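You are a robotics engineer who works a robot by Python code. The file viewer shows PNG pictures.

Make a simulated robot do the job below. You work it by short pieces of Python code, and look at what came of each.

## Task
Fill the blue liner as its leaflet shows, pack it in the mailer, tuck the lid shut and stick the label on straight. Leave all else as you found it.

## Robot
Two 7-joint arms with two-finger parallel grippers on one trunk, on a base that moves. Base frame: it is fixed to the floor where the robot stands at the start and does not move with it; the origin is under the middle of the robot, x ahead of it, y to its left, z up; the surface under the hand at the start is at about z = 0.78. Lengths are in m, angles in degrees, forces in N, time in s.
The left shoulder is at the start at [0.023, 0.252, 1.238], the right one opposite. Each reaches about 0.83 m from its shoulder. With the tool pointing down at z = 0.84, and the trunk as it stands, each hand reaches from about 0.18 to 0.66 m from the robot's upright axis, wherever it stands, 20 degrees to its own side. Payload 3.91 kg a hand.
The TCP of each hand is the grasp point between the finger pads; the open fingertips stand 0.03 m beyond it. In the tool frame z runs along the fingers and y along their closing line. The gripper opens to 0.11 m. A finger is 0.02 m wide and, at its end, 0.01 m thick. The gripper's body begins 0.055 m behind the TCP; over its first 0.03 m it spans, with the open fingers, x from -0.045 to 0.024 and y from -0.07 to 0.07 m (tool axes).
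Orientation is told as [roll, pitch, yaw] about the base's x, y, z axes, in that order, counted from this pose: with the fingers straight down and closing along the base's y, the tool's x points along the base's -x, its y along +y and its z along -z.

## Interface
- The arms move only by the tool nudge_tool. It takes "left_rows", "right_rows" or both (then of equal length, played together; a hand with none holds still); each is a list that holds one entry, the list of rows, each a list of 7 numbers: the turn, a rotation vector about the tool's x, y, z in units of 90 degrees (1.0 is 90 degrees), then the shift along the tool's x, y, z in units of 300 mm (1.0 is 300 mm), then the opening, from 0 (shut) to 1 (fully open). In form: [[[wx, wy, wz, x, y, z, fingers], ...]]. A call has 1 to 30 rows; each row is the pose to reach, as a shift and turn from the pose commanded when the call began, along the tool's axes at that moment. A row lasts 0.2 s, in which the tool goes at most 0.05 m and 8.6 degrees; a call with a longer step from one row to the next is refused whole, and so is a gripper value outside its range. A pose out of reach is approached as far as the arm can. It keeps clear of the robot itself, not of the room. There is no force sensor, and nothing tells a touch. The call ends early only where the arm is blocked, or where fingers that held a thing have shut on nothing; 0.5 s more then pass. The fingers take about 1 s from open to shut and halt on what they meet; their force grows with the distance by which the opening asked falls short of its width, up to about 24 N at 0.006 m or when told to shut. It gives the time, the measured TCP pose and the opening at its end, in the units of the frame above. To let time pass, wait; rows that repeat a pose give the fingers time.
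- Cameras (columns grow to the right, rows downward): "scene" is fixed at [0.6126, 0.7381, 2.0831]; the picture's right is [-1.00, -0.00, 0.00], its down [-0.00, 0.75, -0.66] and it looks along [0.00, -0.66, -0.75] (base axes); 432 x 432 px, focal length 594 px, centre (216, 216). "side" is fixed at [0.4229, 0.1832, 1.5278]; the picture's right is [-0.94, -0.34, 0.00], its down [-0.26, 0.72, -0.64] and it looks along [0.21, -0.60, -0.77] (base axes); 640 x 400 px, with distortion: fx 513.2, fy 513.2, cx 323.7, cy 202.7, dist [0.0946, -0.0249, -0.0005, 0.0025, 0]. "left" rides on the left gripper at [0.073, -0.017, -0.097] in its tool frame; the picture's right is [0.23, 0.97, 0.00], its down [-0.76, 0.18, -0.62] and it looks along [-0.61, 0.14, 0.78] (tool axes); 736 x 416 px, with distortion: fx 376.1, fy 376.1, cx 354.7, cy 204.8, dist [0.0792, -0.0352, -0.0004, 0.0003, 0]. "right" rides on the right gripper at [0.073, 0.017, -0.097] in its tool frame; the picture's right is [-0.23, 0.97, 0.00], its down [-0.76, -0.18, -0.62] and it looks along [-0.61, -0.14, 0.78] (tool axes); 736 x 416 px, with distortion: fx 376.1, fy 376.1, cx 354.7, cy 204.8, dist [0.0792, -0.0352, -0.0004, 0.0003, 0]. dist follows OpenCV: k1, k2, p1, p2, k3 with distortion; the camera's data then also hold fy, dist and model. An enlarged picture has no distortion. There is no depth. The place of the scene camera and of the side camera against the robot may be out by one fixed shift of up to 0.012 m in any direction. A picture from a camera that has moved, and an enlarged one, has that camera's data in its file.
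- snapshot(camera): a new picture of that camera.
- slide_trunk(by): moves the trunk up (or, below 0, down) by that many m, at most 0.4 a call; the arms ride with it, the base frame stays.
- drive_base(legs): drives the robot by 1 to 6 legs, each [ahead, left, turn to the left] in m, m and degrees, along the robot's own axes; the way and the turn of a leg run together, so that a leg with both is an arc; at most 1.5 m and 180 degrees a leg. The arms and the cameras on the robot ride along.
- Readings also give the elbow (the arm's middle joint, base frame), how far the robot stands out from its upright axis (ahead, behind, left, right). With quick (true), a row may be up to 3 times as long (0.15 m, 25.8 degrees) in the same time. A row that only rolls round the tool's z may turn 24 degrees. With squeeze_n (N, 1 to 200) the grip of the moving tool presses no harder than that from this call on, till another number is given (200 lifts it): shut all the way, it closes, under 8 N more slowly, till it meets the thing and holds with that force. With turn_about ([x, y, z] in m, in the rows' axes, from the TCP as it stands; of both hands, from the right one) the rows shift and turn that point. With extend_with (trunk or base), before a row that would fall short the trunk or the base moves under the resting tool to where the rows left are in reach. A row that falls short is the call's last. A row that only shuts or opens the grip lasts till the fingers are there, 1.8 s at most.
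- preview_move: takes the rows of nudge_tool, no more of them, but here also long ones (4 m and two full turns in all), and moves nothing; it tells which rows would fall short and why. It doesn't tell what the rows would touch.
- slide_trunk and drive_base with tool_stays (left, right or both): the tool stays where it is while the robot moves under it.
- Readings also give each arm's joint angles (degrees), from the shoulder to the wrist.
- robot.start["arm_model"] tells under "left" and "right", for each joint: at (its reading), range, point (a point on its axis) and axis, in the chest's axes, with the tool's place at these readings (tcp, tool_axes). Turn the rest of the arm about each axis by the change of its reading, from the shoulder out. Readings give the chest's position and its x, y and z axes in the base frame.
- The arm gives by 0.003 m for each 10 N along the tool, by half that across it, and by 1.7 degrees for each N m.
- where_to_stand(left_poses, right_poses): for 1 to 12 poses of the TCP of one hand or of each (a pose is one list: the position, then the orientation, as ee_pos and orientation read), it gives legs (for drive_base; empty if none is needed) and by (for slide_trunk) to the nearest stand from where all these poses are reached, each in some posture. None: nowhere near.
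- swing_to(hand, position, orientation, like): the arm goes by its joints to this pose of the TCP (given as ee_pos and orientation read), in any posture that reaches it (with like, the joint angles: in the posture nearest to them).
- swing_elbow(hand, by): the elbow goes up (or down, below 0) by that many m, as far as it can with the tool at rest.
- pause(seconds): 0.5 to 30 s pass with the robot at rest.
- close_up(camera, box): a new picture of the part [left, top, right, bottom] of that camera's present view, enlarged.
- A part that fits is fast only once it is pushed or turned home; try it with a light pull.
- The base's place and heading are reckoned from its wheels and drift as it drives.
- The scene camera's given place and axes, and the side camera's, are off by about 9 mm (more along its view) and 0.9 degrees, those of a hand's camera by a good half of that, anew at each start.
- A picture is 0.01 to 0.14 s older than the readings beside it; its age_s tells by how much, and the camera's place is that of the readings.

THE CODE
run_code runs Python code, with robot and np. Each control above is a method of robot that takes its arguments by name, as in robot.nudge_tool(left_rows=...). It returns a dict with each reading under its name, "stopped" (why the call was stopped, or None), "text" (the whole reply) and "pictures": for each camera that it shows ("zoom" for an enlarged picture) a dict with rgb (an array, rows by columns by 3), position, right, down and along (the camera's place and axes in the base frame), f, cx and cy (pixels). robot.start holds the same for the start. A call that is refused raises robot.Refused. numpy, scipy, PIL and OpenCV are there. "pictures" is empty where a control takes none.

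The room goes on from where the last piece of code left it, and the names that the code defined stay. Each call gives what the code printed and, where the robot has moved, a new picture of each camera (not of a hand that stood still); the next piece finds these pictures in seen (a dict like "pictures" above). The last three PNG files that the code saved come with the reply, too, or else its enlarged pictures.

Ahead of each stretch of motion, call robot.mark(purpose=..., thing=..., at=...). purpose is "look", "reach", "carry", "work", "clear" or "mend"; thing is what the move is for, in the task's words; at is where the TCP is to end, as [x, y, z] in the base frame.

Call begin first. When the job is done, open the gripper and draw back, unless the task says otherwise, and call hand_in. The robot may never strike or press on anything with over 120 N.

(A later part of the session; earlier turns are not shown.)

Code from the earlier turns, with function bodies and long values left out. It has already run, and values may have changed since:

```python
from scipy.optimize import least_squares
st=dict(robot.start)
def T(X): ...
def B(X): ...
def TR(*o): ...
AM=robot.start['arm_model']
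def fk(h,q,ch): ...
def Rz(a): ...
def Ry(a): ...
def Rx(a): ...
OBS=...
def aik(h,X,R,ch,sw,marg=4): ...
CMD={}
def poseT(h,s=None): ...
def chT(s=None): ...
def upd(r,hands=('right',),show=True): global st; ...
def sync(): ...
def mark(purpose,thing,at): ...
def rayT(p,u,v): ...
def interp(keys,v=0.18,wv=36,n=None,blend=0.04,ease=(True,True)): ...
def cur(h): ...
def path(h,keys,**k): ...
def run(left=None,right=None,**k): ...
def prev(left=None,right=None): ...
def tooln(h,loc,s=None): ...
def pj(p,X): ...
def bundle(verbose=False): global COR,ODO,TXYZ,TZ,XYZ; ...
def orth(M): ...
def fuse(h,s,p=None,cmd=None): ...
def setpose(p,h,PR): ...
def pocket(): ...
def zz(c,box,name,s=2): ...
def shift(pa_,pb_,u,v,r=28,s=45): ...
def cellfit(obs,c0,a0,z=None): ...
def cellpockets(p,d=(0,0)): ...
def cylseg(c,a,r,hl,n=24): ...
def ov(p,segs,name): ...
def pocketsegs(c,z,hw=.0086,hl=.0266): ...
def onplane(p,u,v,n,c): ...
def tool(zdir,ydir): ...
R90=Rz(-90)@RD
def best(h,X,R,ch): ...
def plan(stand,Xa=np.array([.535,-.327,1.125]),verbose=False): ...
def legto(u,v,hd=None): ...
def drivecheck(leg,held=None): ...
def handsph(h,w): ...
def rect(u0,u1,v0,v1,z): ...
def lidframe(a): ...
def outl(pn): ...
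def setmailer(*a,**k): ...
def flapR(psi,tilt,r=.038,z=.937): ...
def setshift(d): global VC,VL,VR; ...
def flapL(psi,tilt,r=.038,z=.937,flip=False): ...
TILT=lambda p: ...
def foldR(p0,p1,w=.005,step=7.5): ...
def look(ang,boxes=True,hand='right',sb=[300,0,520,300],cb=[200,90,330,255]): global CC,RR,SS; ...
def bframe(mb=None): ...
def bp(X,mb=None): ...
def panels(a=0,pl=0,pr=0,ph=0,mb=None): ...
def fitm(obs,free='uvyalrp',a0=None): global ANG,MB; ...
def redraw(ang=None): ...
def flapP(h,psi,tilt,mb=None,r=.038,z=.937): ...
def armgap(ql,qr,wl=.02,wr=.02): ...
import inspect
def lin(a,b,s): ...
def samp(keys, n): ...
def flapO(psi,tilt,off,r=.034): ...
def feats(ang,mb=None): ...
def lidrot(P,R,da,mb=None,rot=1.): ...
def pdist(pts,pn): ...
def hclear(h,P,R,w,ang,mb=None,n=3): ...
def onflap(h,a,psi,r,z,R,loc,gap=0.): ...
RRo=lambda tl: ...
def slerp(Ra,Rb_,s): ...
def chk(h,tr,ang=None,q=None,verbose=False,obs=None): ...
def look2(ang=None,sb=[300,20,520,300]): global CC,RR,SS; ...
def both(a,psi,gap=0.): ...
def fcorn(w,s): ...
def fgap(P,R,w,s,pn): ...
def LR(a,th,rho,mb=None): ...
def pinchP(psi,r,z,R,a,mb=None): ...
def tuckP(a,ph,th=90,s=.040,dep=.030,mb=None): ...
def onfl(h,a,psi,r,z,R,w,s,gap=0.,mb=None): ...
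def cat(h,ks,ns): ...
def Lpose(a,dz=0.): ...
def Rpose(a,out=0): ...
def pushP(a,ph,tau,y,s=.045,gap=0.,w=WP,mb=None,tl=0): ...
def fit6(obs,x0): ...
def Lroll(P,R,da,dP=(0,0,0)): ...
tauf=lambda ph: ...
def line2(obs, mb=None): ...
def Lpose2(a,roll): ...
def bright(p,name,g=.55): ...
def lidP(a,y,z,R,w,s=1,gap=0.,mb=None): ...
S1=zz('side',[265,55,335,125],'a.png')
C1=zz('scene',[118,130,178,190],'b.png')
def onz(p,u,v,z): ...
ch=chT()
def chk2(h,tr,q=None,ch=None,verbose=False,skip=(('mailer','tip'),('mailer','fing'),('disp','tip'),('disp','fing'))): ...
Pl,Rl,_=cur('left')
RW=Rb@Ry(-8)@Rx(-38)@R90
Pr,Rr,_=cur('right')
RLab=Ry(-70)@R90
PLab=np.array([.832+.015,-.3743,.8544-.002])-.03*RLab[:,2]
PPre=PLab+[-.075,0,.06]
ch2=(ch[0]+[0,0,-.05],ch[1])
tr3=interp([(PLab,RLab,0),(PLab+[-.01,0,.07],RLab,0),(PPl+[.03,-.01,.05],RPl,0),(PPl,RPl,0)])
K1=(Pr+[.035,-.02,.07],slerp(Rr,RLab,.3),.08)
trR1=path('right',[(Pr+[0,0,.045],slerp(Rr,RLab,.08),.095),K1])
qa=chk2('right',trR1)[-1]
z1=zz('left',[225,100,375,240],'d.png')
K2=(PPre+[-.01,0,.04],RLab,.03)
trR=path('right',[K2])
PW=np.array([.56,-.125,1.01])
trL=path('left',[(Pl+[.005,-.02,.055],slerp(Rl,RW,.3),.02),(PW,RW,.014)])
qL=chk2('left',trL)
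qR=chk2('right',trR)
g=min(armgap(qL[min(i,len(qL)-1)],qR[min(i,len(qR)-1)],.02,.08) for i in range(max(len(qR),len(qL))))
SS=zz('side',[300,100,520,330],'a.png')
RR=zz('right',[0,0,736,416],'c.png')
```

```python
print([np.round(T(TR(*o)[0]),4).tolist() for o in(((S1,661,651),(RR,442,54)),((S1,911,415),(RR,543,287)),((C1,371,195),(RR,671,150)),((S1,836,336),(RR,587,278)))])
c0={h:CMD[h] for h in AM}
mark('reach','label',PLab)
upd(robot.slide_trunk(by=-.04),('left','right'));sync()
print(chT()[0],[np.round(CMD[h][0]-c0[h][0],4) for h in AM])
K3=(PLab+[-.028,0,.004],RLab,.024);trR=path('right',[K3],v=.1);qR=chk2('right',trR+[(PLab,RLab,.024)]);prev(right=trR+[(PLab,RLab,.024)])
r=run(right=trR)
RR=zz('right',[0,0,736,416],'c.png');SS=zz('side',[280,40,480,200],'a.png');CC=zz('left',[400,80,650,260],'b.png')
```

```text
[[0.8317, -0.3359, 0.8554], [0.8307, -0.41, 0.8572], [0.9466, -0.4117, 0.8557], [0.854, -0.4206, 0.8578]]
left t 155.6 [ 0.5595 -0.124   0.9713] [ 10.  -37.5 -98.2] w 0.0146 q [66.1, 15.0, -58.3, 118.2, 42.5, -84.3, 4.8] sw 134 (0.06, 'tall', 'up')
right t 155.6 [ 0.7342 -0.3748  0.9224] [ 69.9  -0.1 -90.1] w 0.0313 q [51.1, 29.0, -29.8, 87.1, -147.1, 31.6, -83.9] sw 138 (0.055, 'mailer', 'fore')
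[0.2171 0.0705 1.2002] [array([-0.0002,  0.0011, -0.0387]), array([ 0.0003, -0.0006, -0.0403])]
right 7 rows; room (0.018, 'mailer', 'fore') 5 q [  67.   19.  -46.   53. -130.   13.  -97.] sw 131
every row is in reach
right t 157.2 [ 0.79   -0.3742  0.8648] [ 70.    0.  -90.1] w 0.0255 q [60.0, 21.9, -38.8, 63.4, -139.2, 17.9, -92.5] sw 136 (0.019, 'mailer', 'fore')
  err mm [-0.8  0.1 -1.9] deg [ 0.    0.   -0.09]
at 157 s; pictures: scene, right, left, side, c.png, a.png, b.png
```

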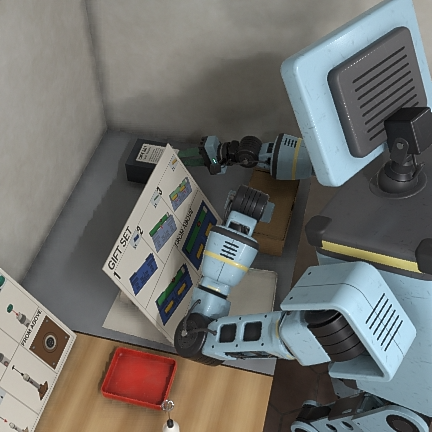

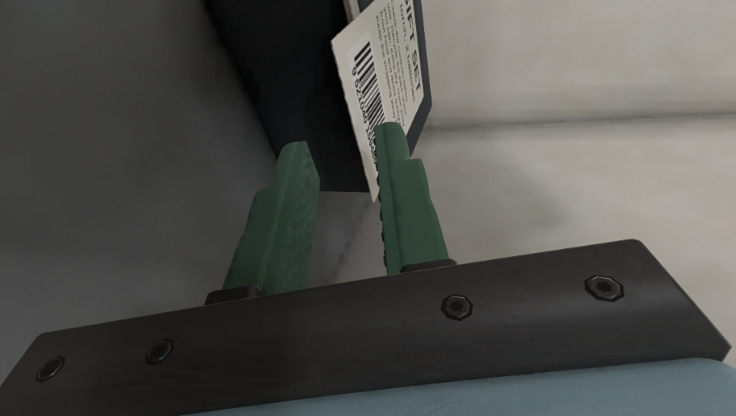

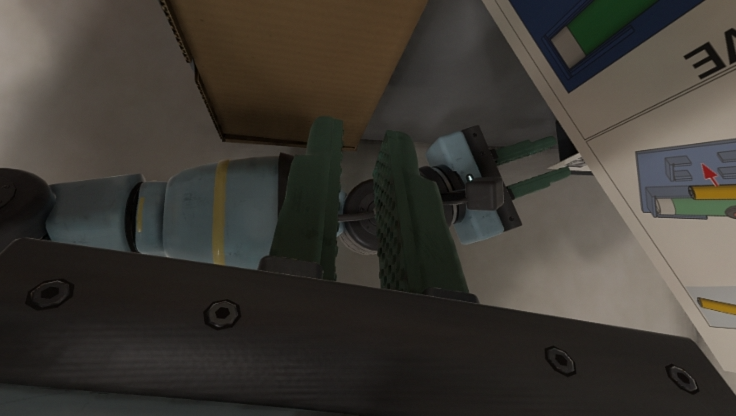

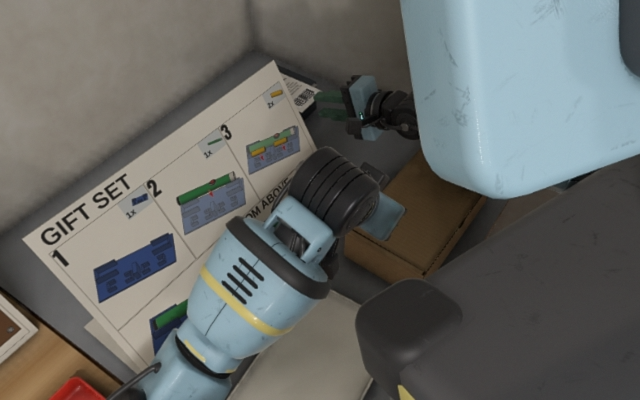

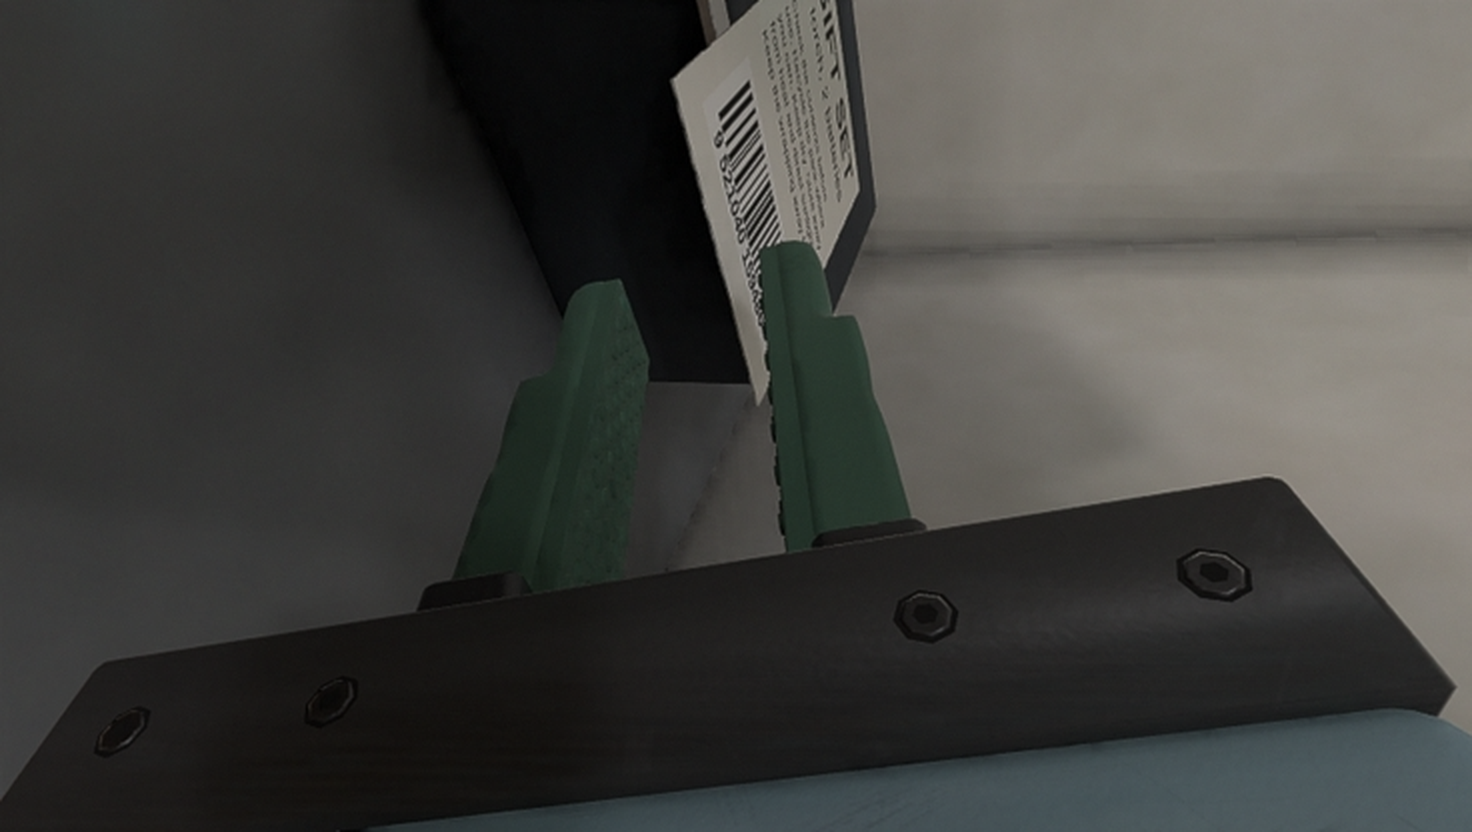

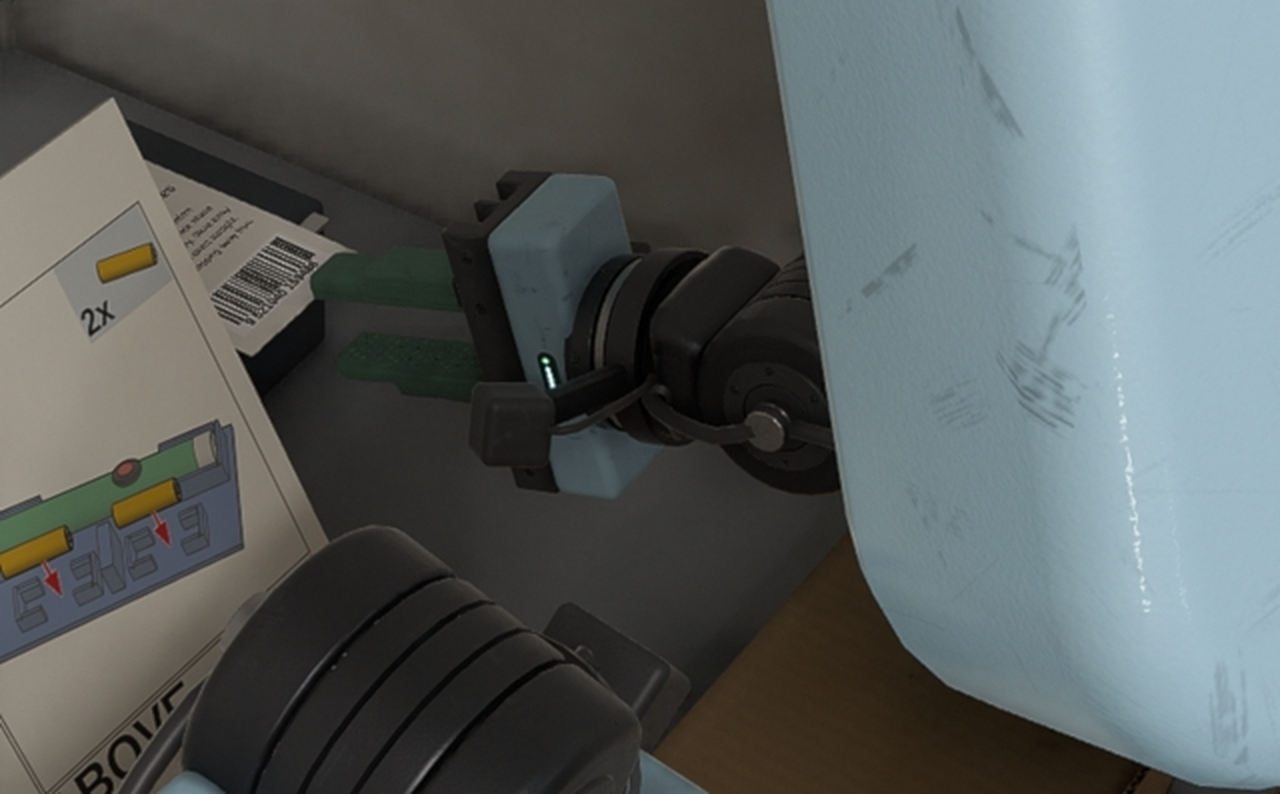

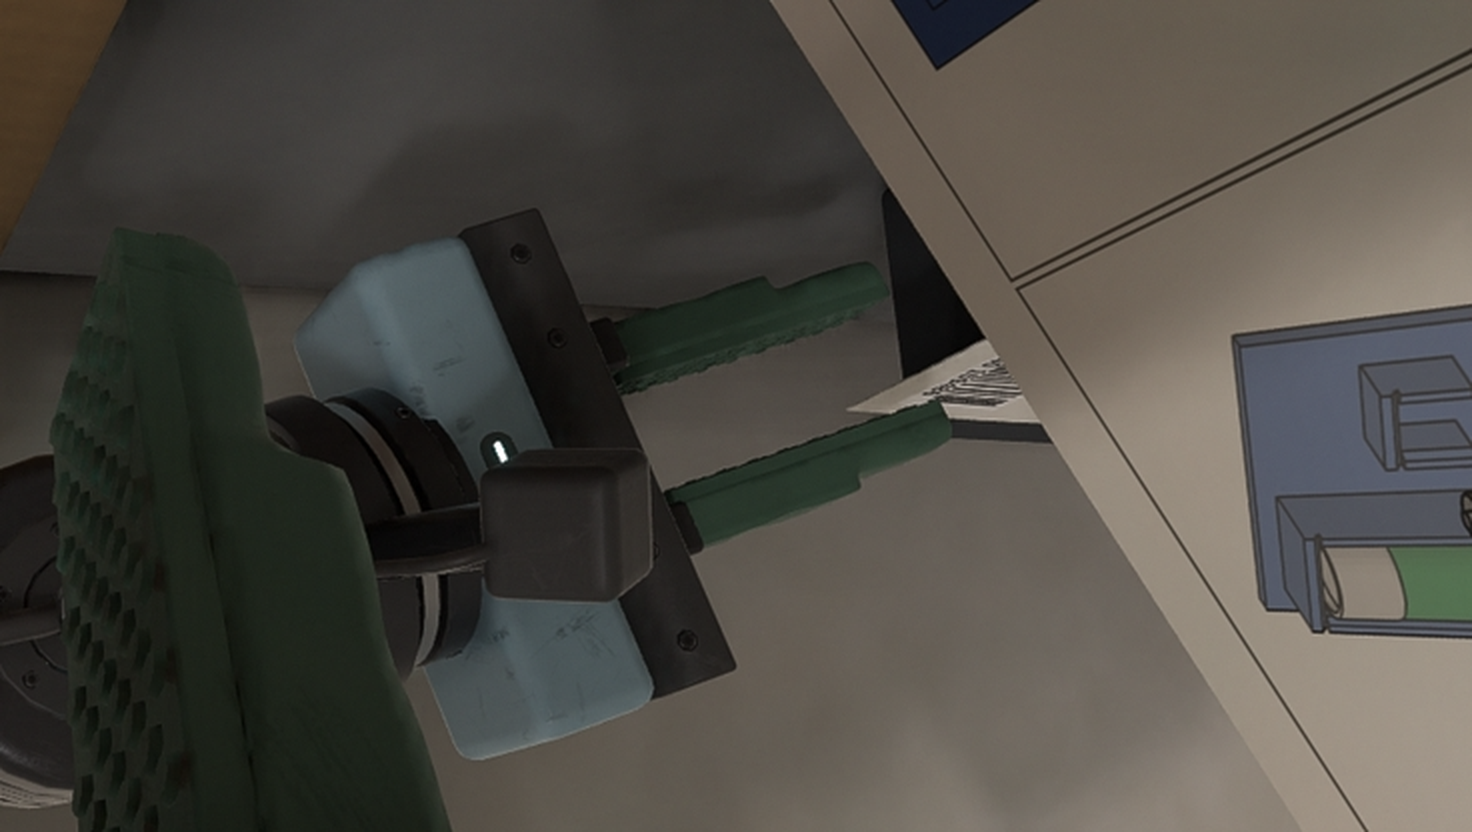

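```python
LW,LN=.0765,.115
def labfit(obs,x0,free='uvz'):
    # x: front-edge centre u,v,z, yaw, pitch(down +), roll ; obs: ((s,t),pic,u,v) s along label from front edge, t to the left
    x0=np.array(x0,float);idx=['uvzypr'.index(c) for c in free];rs=[(c,*rayT(p,u,v)) for c,p,u,v in obs]
    def f(x):
        y=x0.copy();y[idx]=x;R=Rz(y[3])@Ry(y[4])@Rx(y[5]);r=[]
        for c,o,d in rs:
            if len(c)==2: r.append(np.cross(y[:3]+R@[c[0],c[1],0]-o,d))
            else:
                a=y[:3]+R@[c[0],c[1],0];b=y[:3]+R@[c[2],c[3],0];n=np.cross(d,b-a);r.append(np.r_[(a-o)@n/np.linalg.norm(n),0,0])
        return np.concatenate(r)*1000
    s=least_squares(f,x0[idx],x_scale=np.array([.001,.001,.001,1,1,1])[idx]);x0[idx]=s.x
    print('label',np.round(x0,4),np.round(np.linalg.norm(s.fun.reshape(-1,3),axis=1),1));return x0
xl=labfit([((0,LW/2),RR,671,80),((0,-LW/2),RR,759,405),((LN,-LW/2),RR,859,190)],[.832,-.374,.855,0,0,0],'uvzy')
P,R,w=cur('right');print('tip centre cmd',P+.03*R[:,2],'meas',poseT('right')[0]+.03*R[:,2])
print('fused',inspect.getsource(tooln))
print([np.round(T(TR(*o)[0]),4).tolist() for o in(((CC,943,401),(RR,761,249)),((CC,887,292),(RR,620,279)),((CC,845,410),(RR,759,405)))])
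```

```text
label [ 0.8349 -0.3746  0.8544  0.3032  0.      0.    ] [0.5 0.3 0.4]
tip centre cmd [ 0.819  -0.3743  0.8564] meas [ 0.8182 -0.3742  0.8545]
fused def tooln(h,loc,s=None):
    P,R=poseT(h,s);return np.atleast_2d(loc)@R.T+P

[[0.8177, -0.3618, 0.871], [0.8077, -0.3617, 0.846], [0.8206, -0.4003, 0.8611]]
at 157 s; pictures: none, as the robot has not moved
```

```python
PLab=P+[.032,0,-.001];trR=path('right',[(PLab,RLab,.02)],v=.06);qR=chk2('right',trR)
mark('reach','label',PLab)
r=run(right=trR+[(PLab,RLab,0.)])
def look3():
    global RR,SS,CC
    RR=zz('right',[0,0,736,416],'c.png');SS=zz('side',[270,40,400,150],'a.png');CC=zz('left',[440,90,650,240],'b.png')
look3()
```

```text
right 5 rows; room (0.019, 'mailer', 'fore') 0 q [  68.   19.  -46.   52. -129.   13.  -98.] sw 131
right t 159.1 [ 0.8229 -0.3746  0.8706] [ 71.2  -0.1 -90.2] w 0.0 q [67.9, 18.9, -46.7, 51.5, -128.6, 11.7, -98.0] sw 130 (0.014, 'disp', 'tip')
  err mm [ 0.1 -0.3  4.9] deg [-0.1  -1.2  -0.19]
at 159 s; pictures: scene, right, side, c.png, a.png, b.png
```

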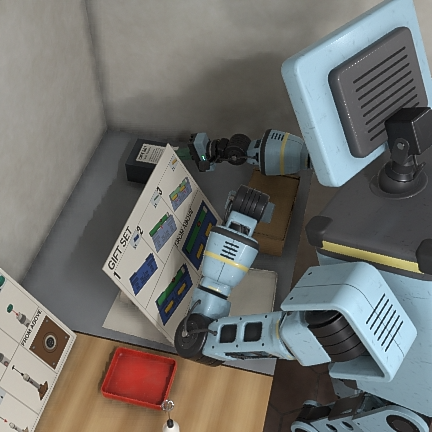

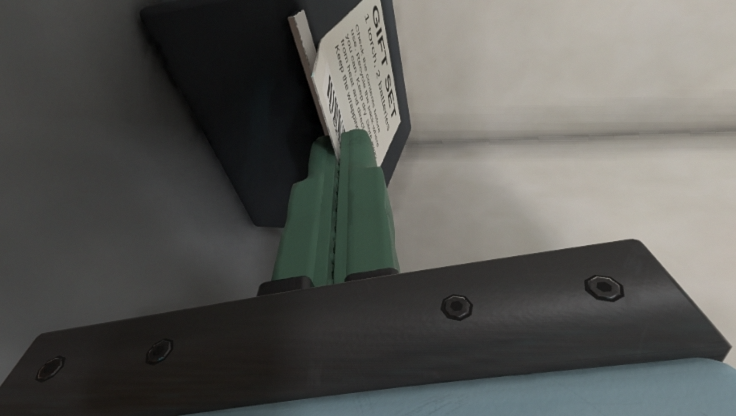

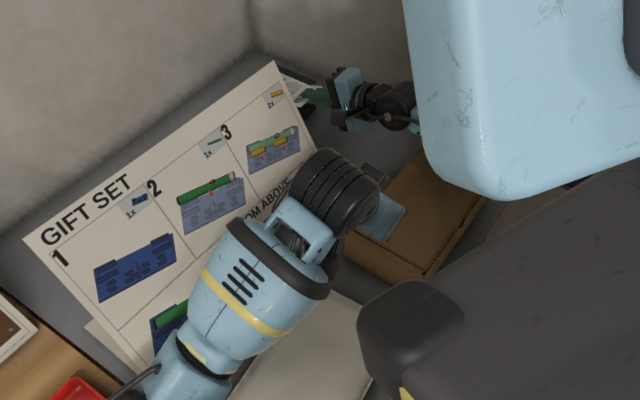

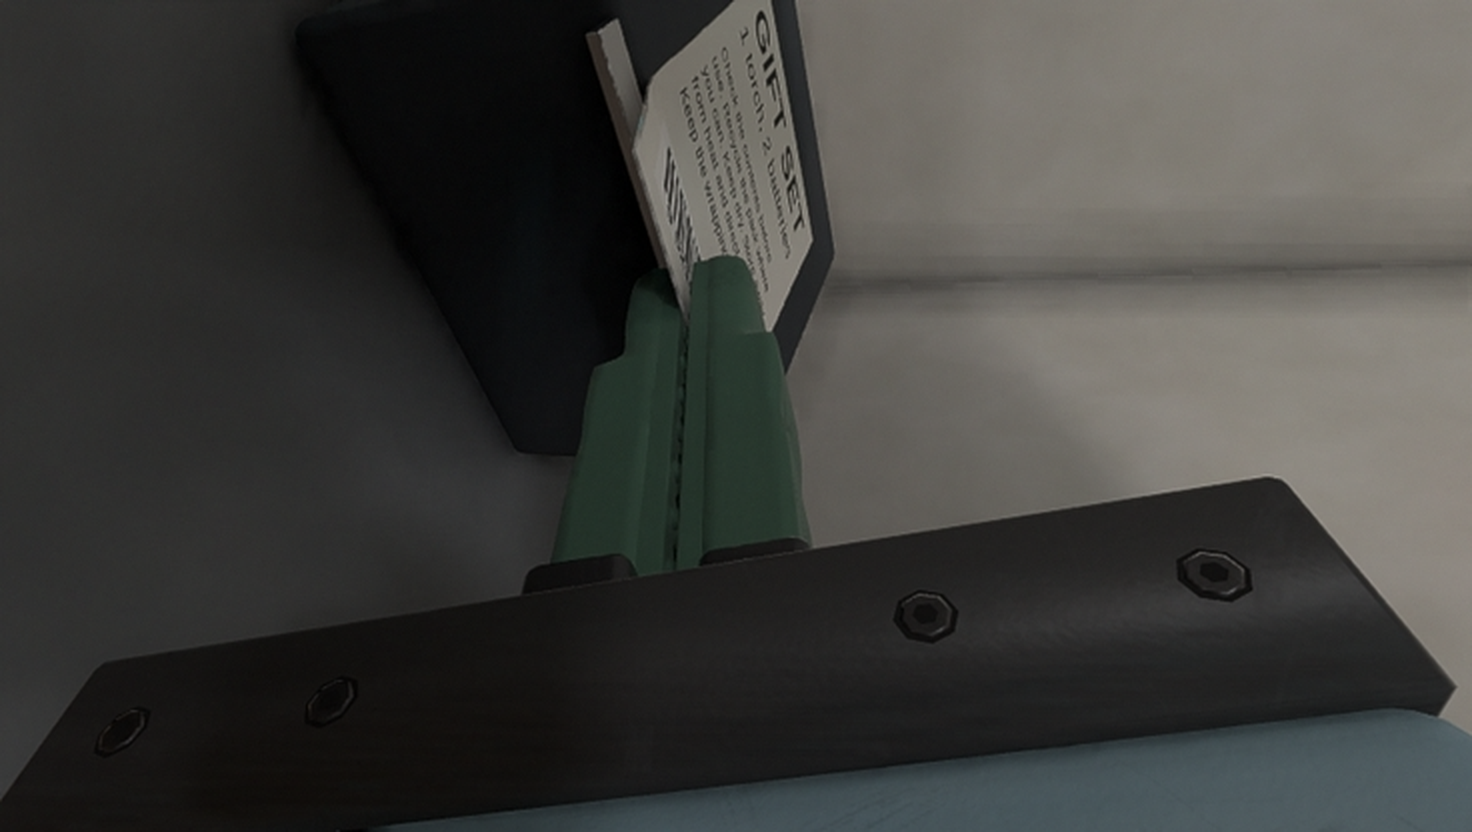

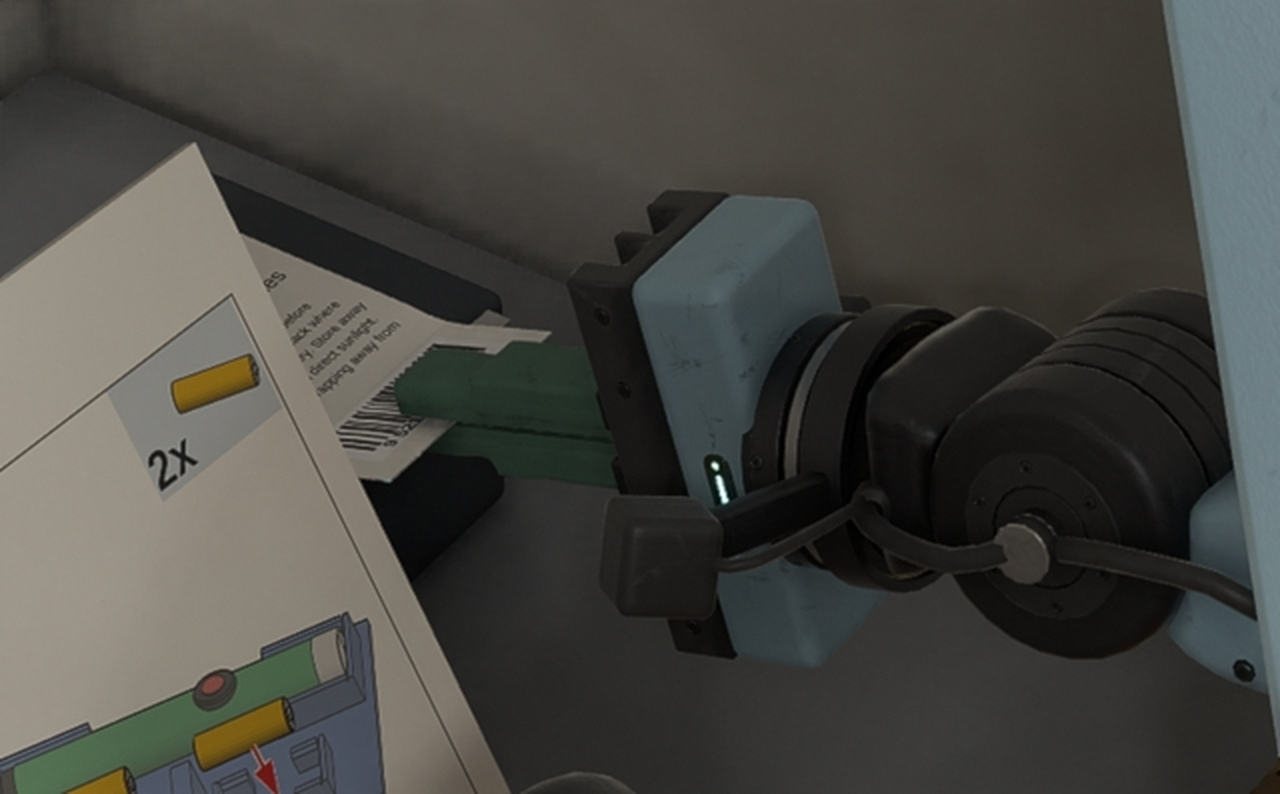

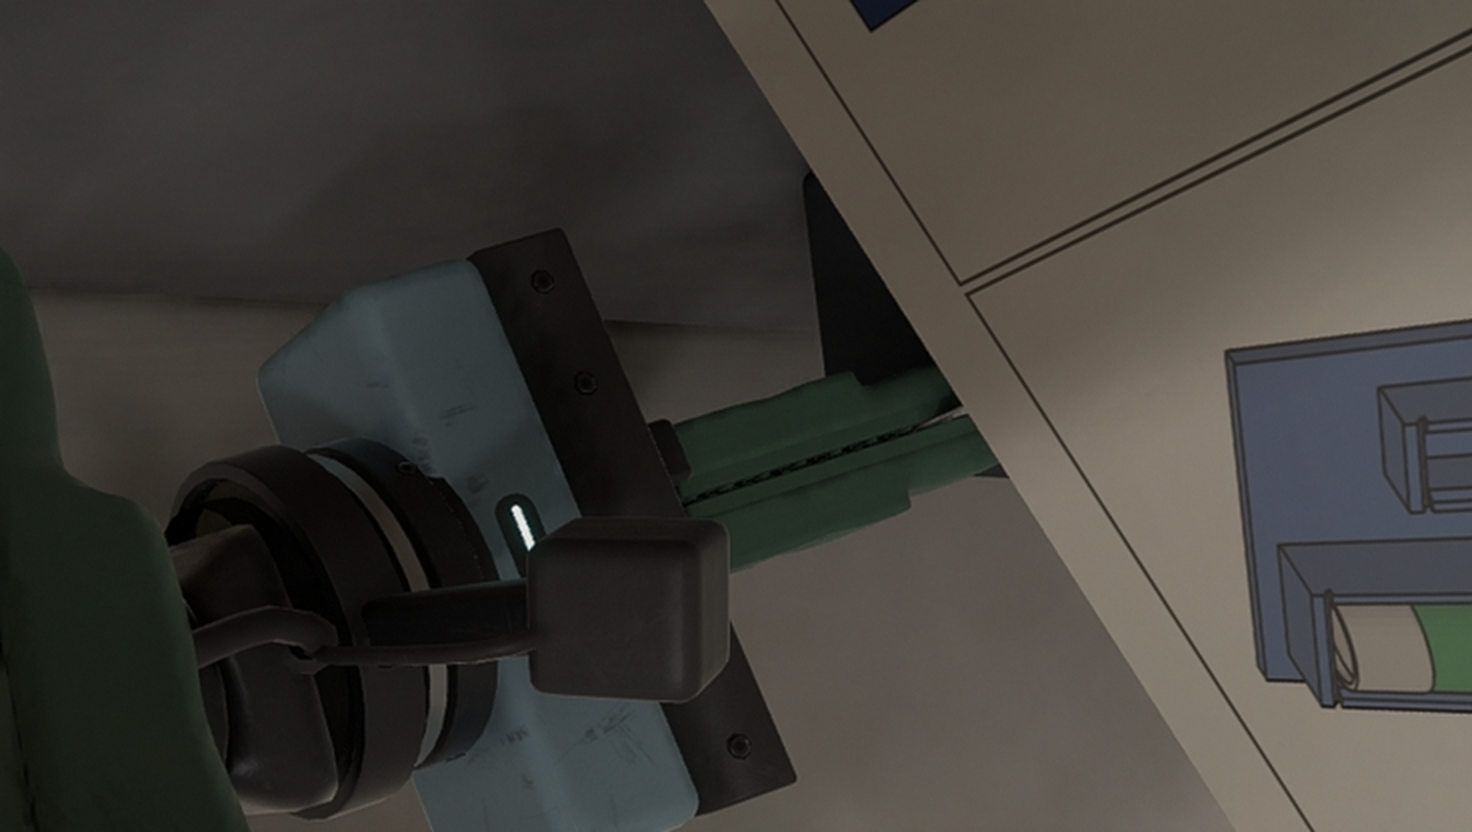

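```python
trR=path('right',[(PLab+[.003,0,.036],RLab,0.),(PLab+[-.012,0,.07],RLab,0.)],v=.06);qR=chk2('right',trR)
mark('work','label',trR[-1][0])
r=run(right=trR)
RR=zz('right',[0,0,736,416],'c.png');SS=zz('side',[265,25,395,135],'a.png');CC=zz('scene',[115,105,215,195],'b.png')
```

```text
right 9 rows; room (0.027, 'mailer', 'fore') 0 q [  65.   22.  -38.   67. -141.   27.  -88.] sw 137
right t 161.3 [ 0.8104 -0.3741  0.9344] [ 70.    0.  -90.1] w 0.0 q [65.3, 22.1, -37.7, 67.6, -141.9, 26.6, -87.7] sw 137 (0.056, 'leaf', 'cam')
  err mm [-0.4  0.2 -1.3] deg [ 0.    0.   -0.09]
at 161 s; pictures: scene, right, side, c.png, a.png, b.png
```

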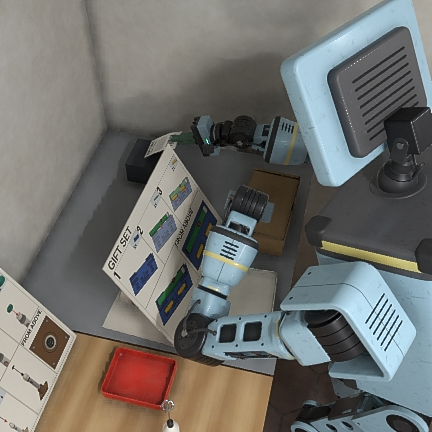

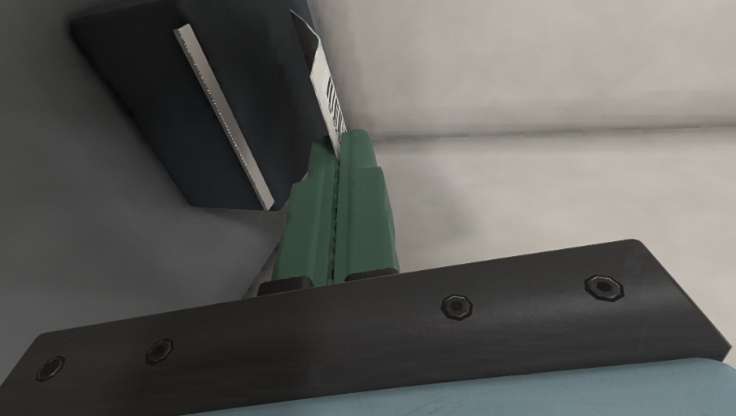

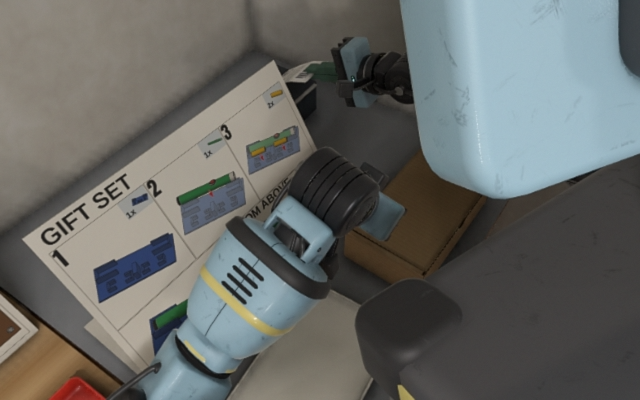

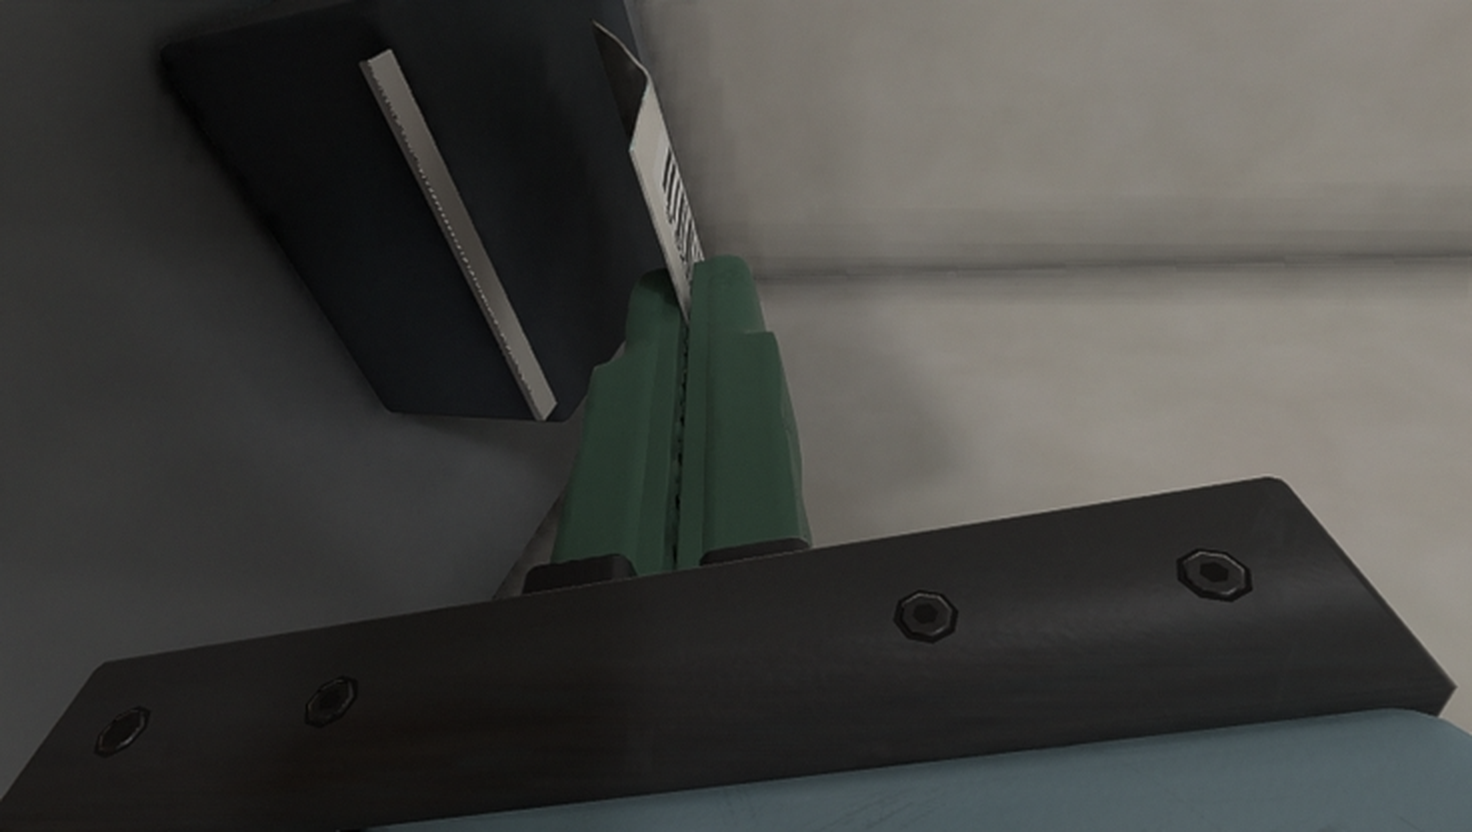

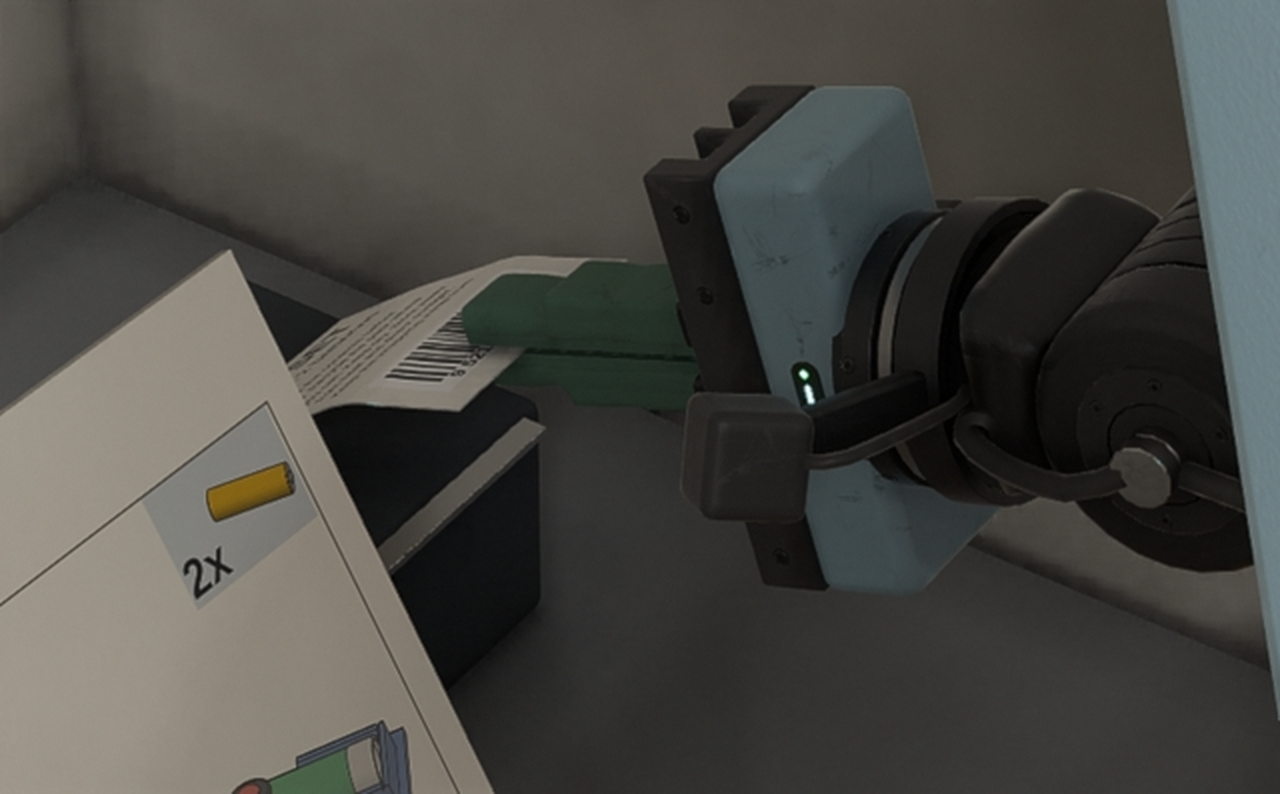

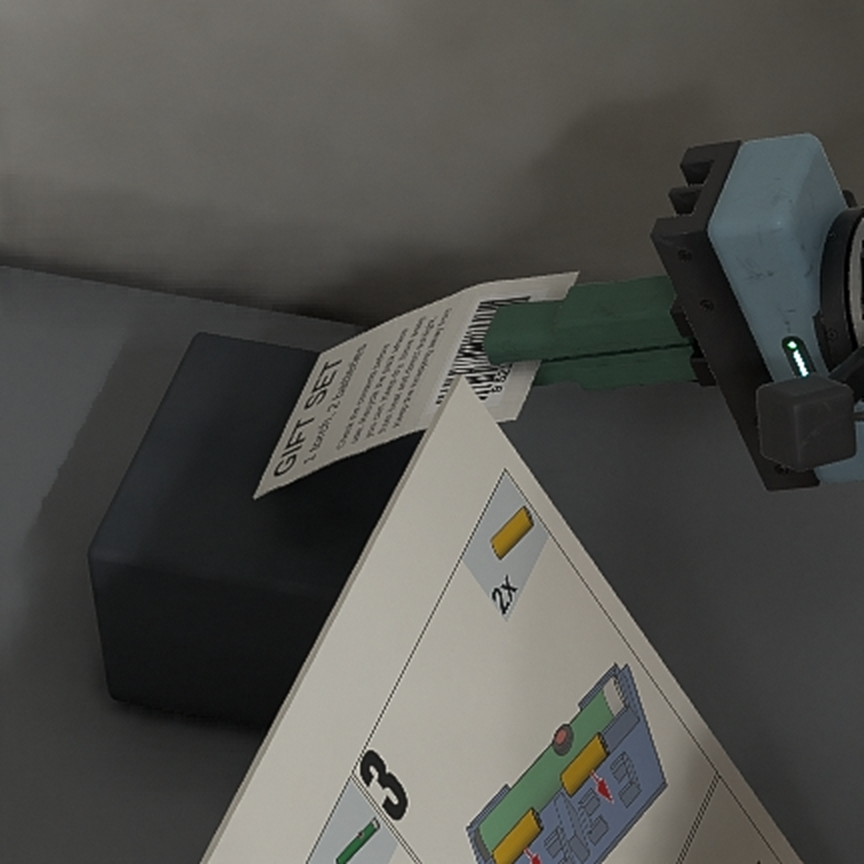

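```python
SG=LN/3
def labpts(x,P,R):
    # x: lateral offset, grip depth, yaw in the grip, bend1, bend2 (down +), y offset
    O=P+R@[x[0],x[5],.03-x[1]];Rr=R@Ry(x[2]);o={};c=O.copy()
    for i in range(4):
        o['L%d'%i]=c+Rr[:,0]*LW/2;o['R%d'%i]=c-Rr[:,0]*LW/2;o['C%d'%i]=c.copy()
        if i in(1,2): Rr=Rr@Rx(x[2+i])
        c=c+Rr[:,2]*SG
    return o
def labfit2(obs,x0,free=range(6),PR=None):
    P,R=PR or (.5*(cur('right')[0]+poseT('right')[0]),cur('right')[1]);x0=np.array(x0,float);idx=list(free);rs=[(n,*rayT(p,u,v)) for n,p,u,v in obs]
    def f(x):
        y=x0.copy();y[idx]=x;F=labpts(y,P,R);r=[]
        for n,o,d in rs:
            if '-' in n:
                a,b=[F[k] for k in n.split('-')];c=np.cross(d,b-a);r.append(np.r_[(a-o)@c/np.linalg.norm(c),0,0])
            else: r.append(np.cross(F[n]-o,d))
        return np.concatenate(r)*1000
    s=least_squares(f,x0[idx],x_scale=np.array([.001,.001,1,1,1,.001])[idx]);x0[idx]=s.x
    print('label in grip',np.round(x0,4),np.round(np.linalg.norm(s.fun.reshape(-1,3),axis=1),1));return x0
XL=labfit2([('L0',RR,630,151),('L3',RR,593,21),('L0',SS,460,411),('R0',SS,628,260),('L1',SS,346,404),('R1',SS,512,257),('R0',CC,579,272),('L0',CC,519,419),('L3',CC,253,499),('R3',CC,321,353),('R1',CC,476,285)],[0,.016,0,14,5,0])
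F=labpts(XL,*cur('right')[:2]);print({k:np.round(F[k],4).tolist() for k in('C0','C1','C2','C3')})
```

```text
label in grip [-0.0006  0.0175  0.699   1.3146 28.8297 -0.0016] [1.  1.4 0.4 0.2 0.3 0.5 0.4 0.7 0.8 0.4 0.9]
{'C0': [0.822, -0.3749, 0.9299], 'C1': [0.8581, -0.3744, 0.9168], 'C2': [0.8938, -0.3739, 0.9028], 'C3': [0.9183, -0.3735, 0.8734]}
at 161 s; pictures: none, as the robot has not moved
```

```python
MB=np.array([.5328,-.2690,-2.0]);Rb=bframe()[1];XL[2]=.45
RPl=Rz(MB[2]-.45)@Ry(-70)@R90
F0=labpts(XL,np.zeros(3),RPl);print(np.degrees(np.arctan2(*(F0['L0']-F0['R0'])[:2])))
ZL=.8485
PH=bp([.0595,0,ZL+.014])-F0['C3'];print(PH)
mark('carry','label',PH)
upd(robot.slide_trunk(by=.04),('left','right'));sync();print(chT()[0])
P,R,_=cur('right');trR=path('right',[(np.array([.66,-.34,.975]),slerp(R,RPl,.5),0.),(PH+[.03,-.01,.025],RPl,0.),(PH,RPl,0.)],v=.15)
qR=chk2('right',trR,verbose=True);ql=np.array(st['left_joint angles'],float);print(min(armgap(ql,q) for q in qR));prev(right=trR+[(PH+[-.017,0,-.052],RPl,0.),(PH+[-.05,0,-.045],RPl,0.)])
```

```text
2.027137303562555
[ 0.4848 -0.2668  0.9247]
left t 162.4 [ 0.5605 -0.1242  1.0104] [ 10.3 -37.7 -98.2] w 0.0146 q [59.2, 14.9, -57.6, 113.6, 43.6, -81.6, 1.6] sw 134 (0.06, 'tall', 'up')
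right t 162.4 [ 0.8106 -0.3736  0.9735] [ 70.    0.3 -90.2] w 0.0 q [65.0, 22.4, -48.5, 57.7, -134.2, 19.5, -87.0] sw 127 (0.07, 'leaf', 'cam')
[0.195  0.0792 1.2435]
0 [ 0.806 -0.373  0.974] [  64.   23.  -47.   60. -137.   21.  -85.] 129 (0.071, 'leaf', 'cam') 0
1 [ 0.783 -0.367  0.974] [  59.   25.  -43.   69. -144.   24.  -80.] 131 (0.085, 'leaf', 'cam') 0
2 [ 0.753 -0.361  0.974] [  53.   28.  -40.   79. -149.   28.  -76.] 132 (0.097, 'wallR', 'elb') 0
3 [ 0.724 -0.354  0.974] [  47.   31.  -37.   87. -153.   31.  -73.] 133 (0.092, 'wallR', 'elb') 0
4 [ 0.696 -0.348  0.975] [  43.   33.  -34.   94. -156.   33.  -70.] 133 (0.089, 'wallR', 'elb') 0
5 [ 0.666 -0.341  0.975] [  37.   35.  -32.  101. -159.   35.  -67.] 132 (0.087, 'wallR', 'elb') 0
6 [ 0.638 -0.331  0.971] [  32.   36.  -30.  107. -162.   37.  -65.] 133 (0.088, 'mailer', 'body') 0
7 [ 0.612 -0.319  0.967] [  26.   36.  -26.  113. -164.   38.  -66.] 135 (0.083, 'mailer', 'body') 0.0008
8 [ 0.585 -0.307  0.962] [  18.   32.  -20.  118. -164.   40.  -72.] 141 (0.078, 'mailer', 'body') 0.0015
9 [ 0.559 -0.296  0.957] [  11.   28.  -15.  122. -164.   41.  -77.] 146 (0.074, 'mailer', 'body') 0.0008
10 [ 0.532 -0.284  0.953] [   4.   25.  -11.  127. -164.   41.  -82.] 150 (0.069, 'mailer', 'body') 0.0004
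11 [ 0.506 -0.274  0.942] [  -2.   22.   -9.  129. -164.   39.  -86.] 153 (0.065, 'mailer', 'body') 0
12 [ 0.488 -0.268  0.928] [  -7.   22.   -8.  130. -164.   36.  -88.] 153 (0.063, 'mailer', 'body') 0
13 [ 0.485 -0.267  0.925] [  -8.   21.   -8.  130. -164.   35.  -88.] 153 (0.063, 'mailer', 'body') 0
right 14 rows; room (0.063, 'mailer', 'body') 12 q [  -8.   21.   -8.  130. -164.   35.  -88.] sw 153
(np.float64(0.072), 'tip', 'cam')
every row is in reach
at 162 s; pictures: scene, right, left, side
```

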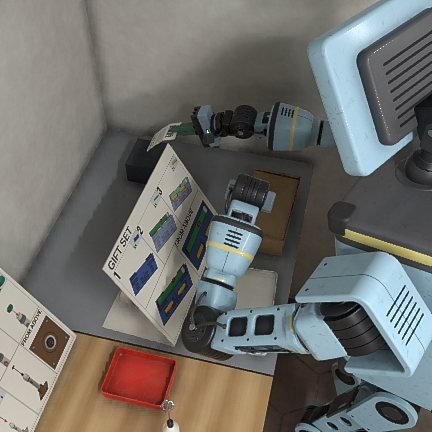

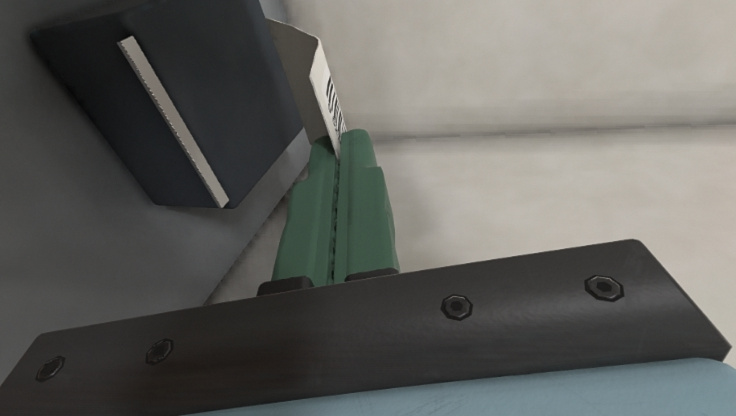

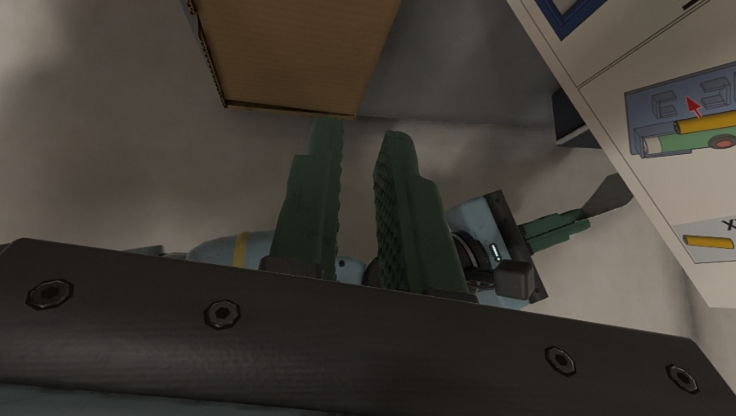

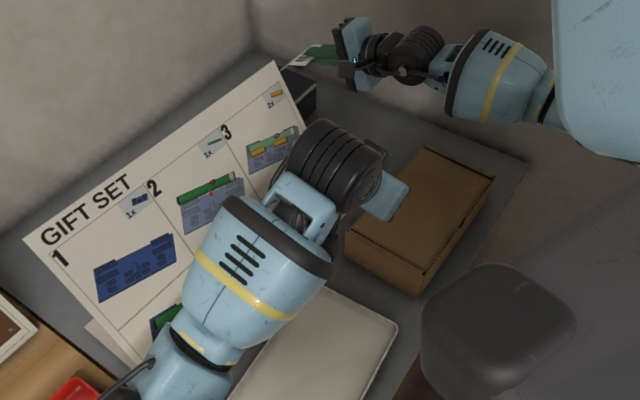

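```python
RR=zz('right',[180,0,420,180],'c.png');SS=zz('left',[520,150,670,260],'a.png');CC=zz('scene',[135,105,205,165],'b.png');bright(SS,'a.png',.6);bright(RR,'c.png',.6)
```

```text
at 162 s; pictures: b.png, a.png, c.png
```

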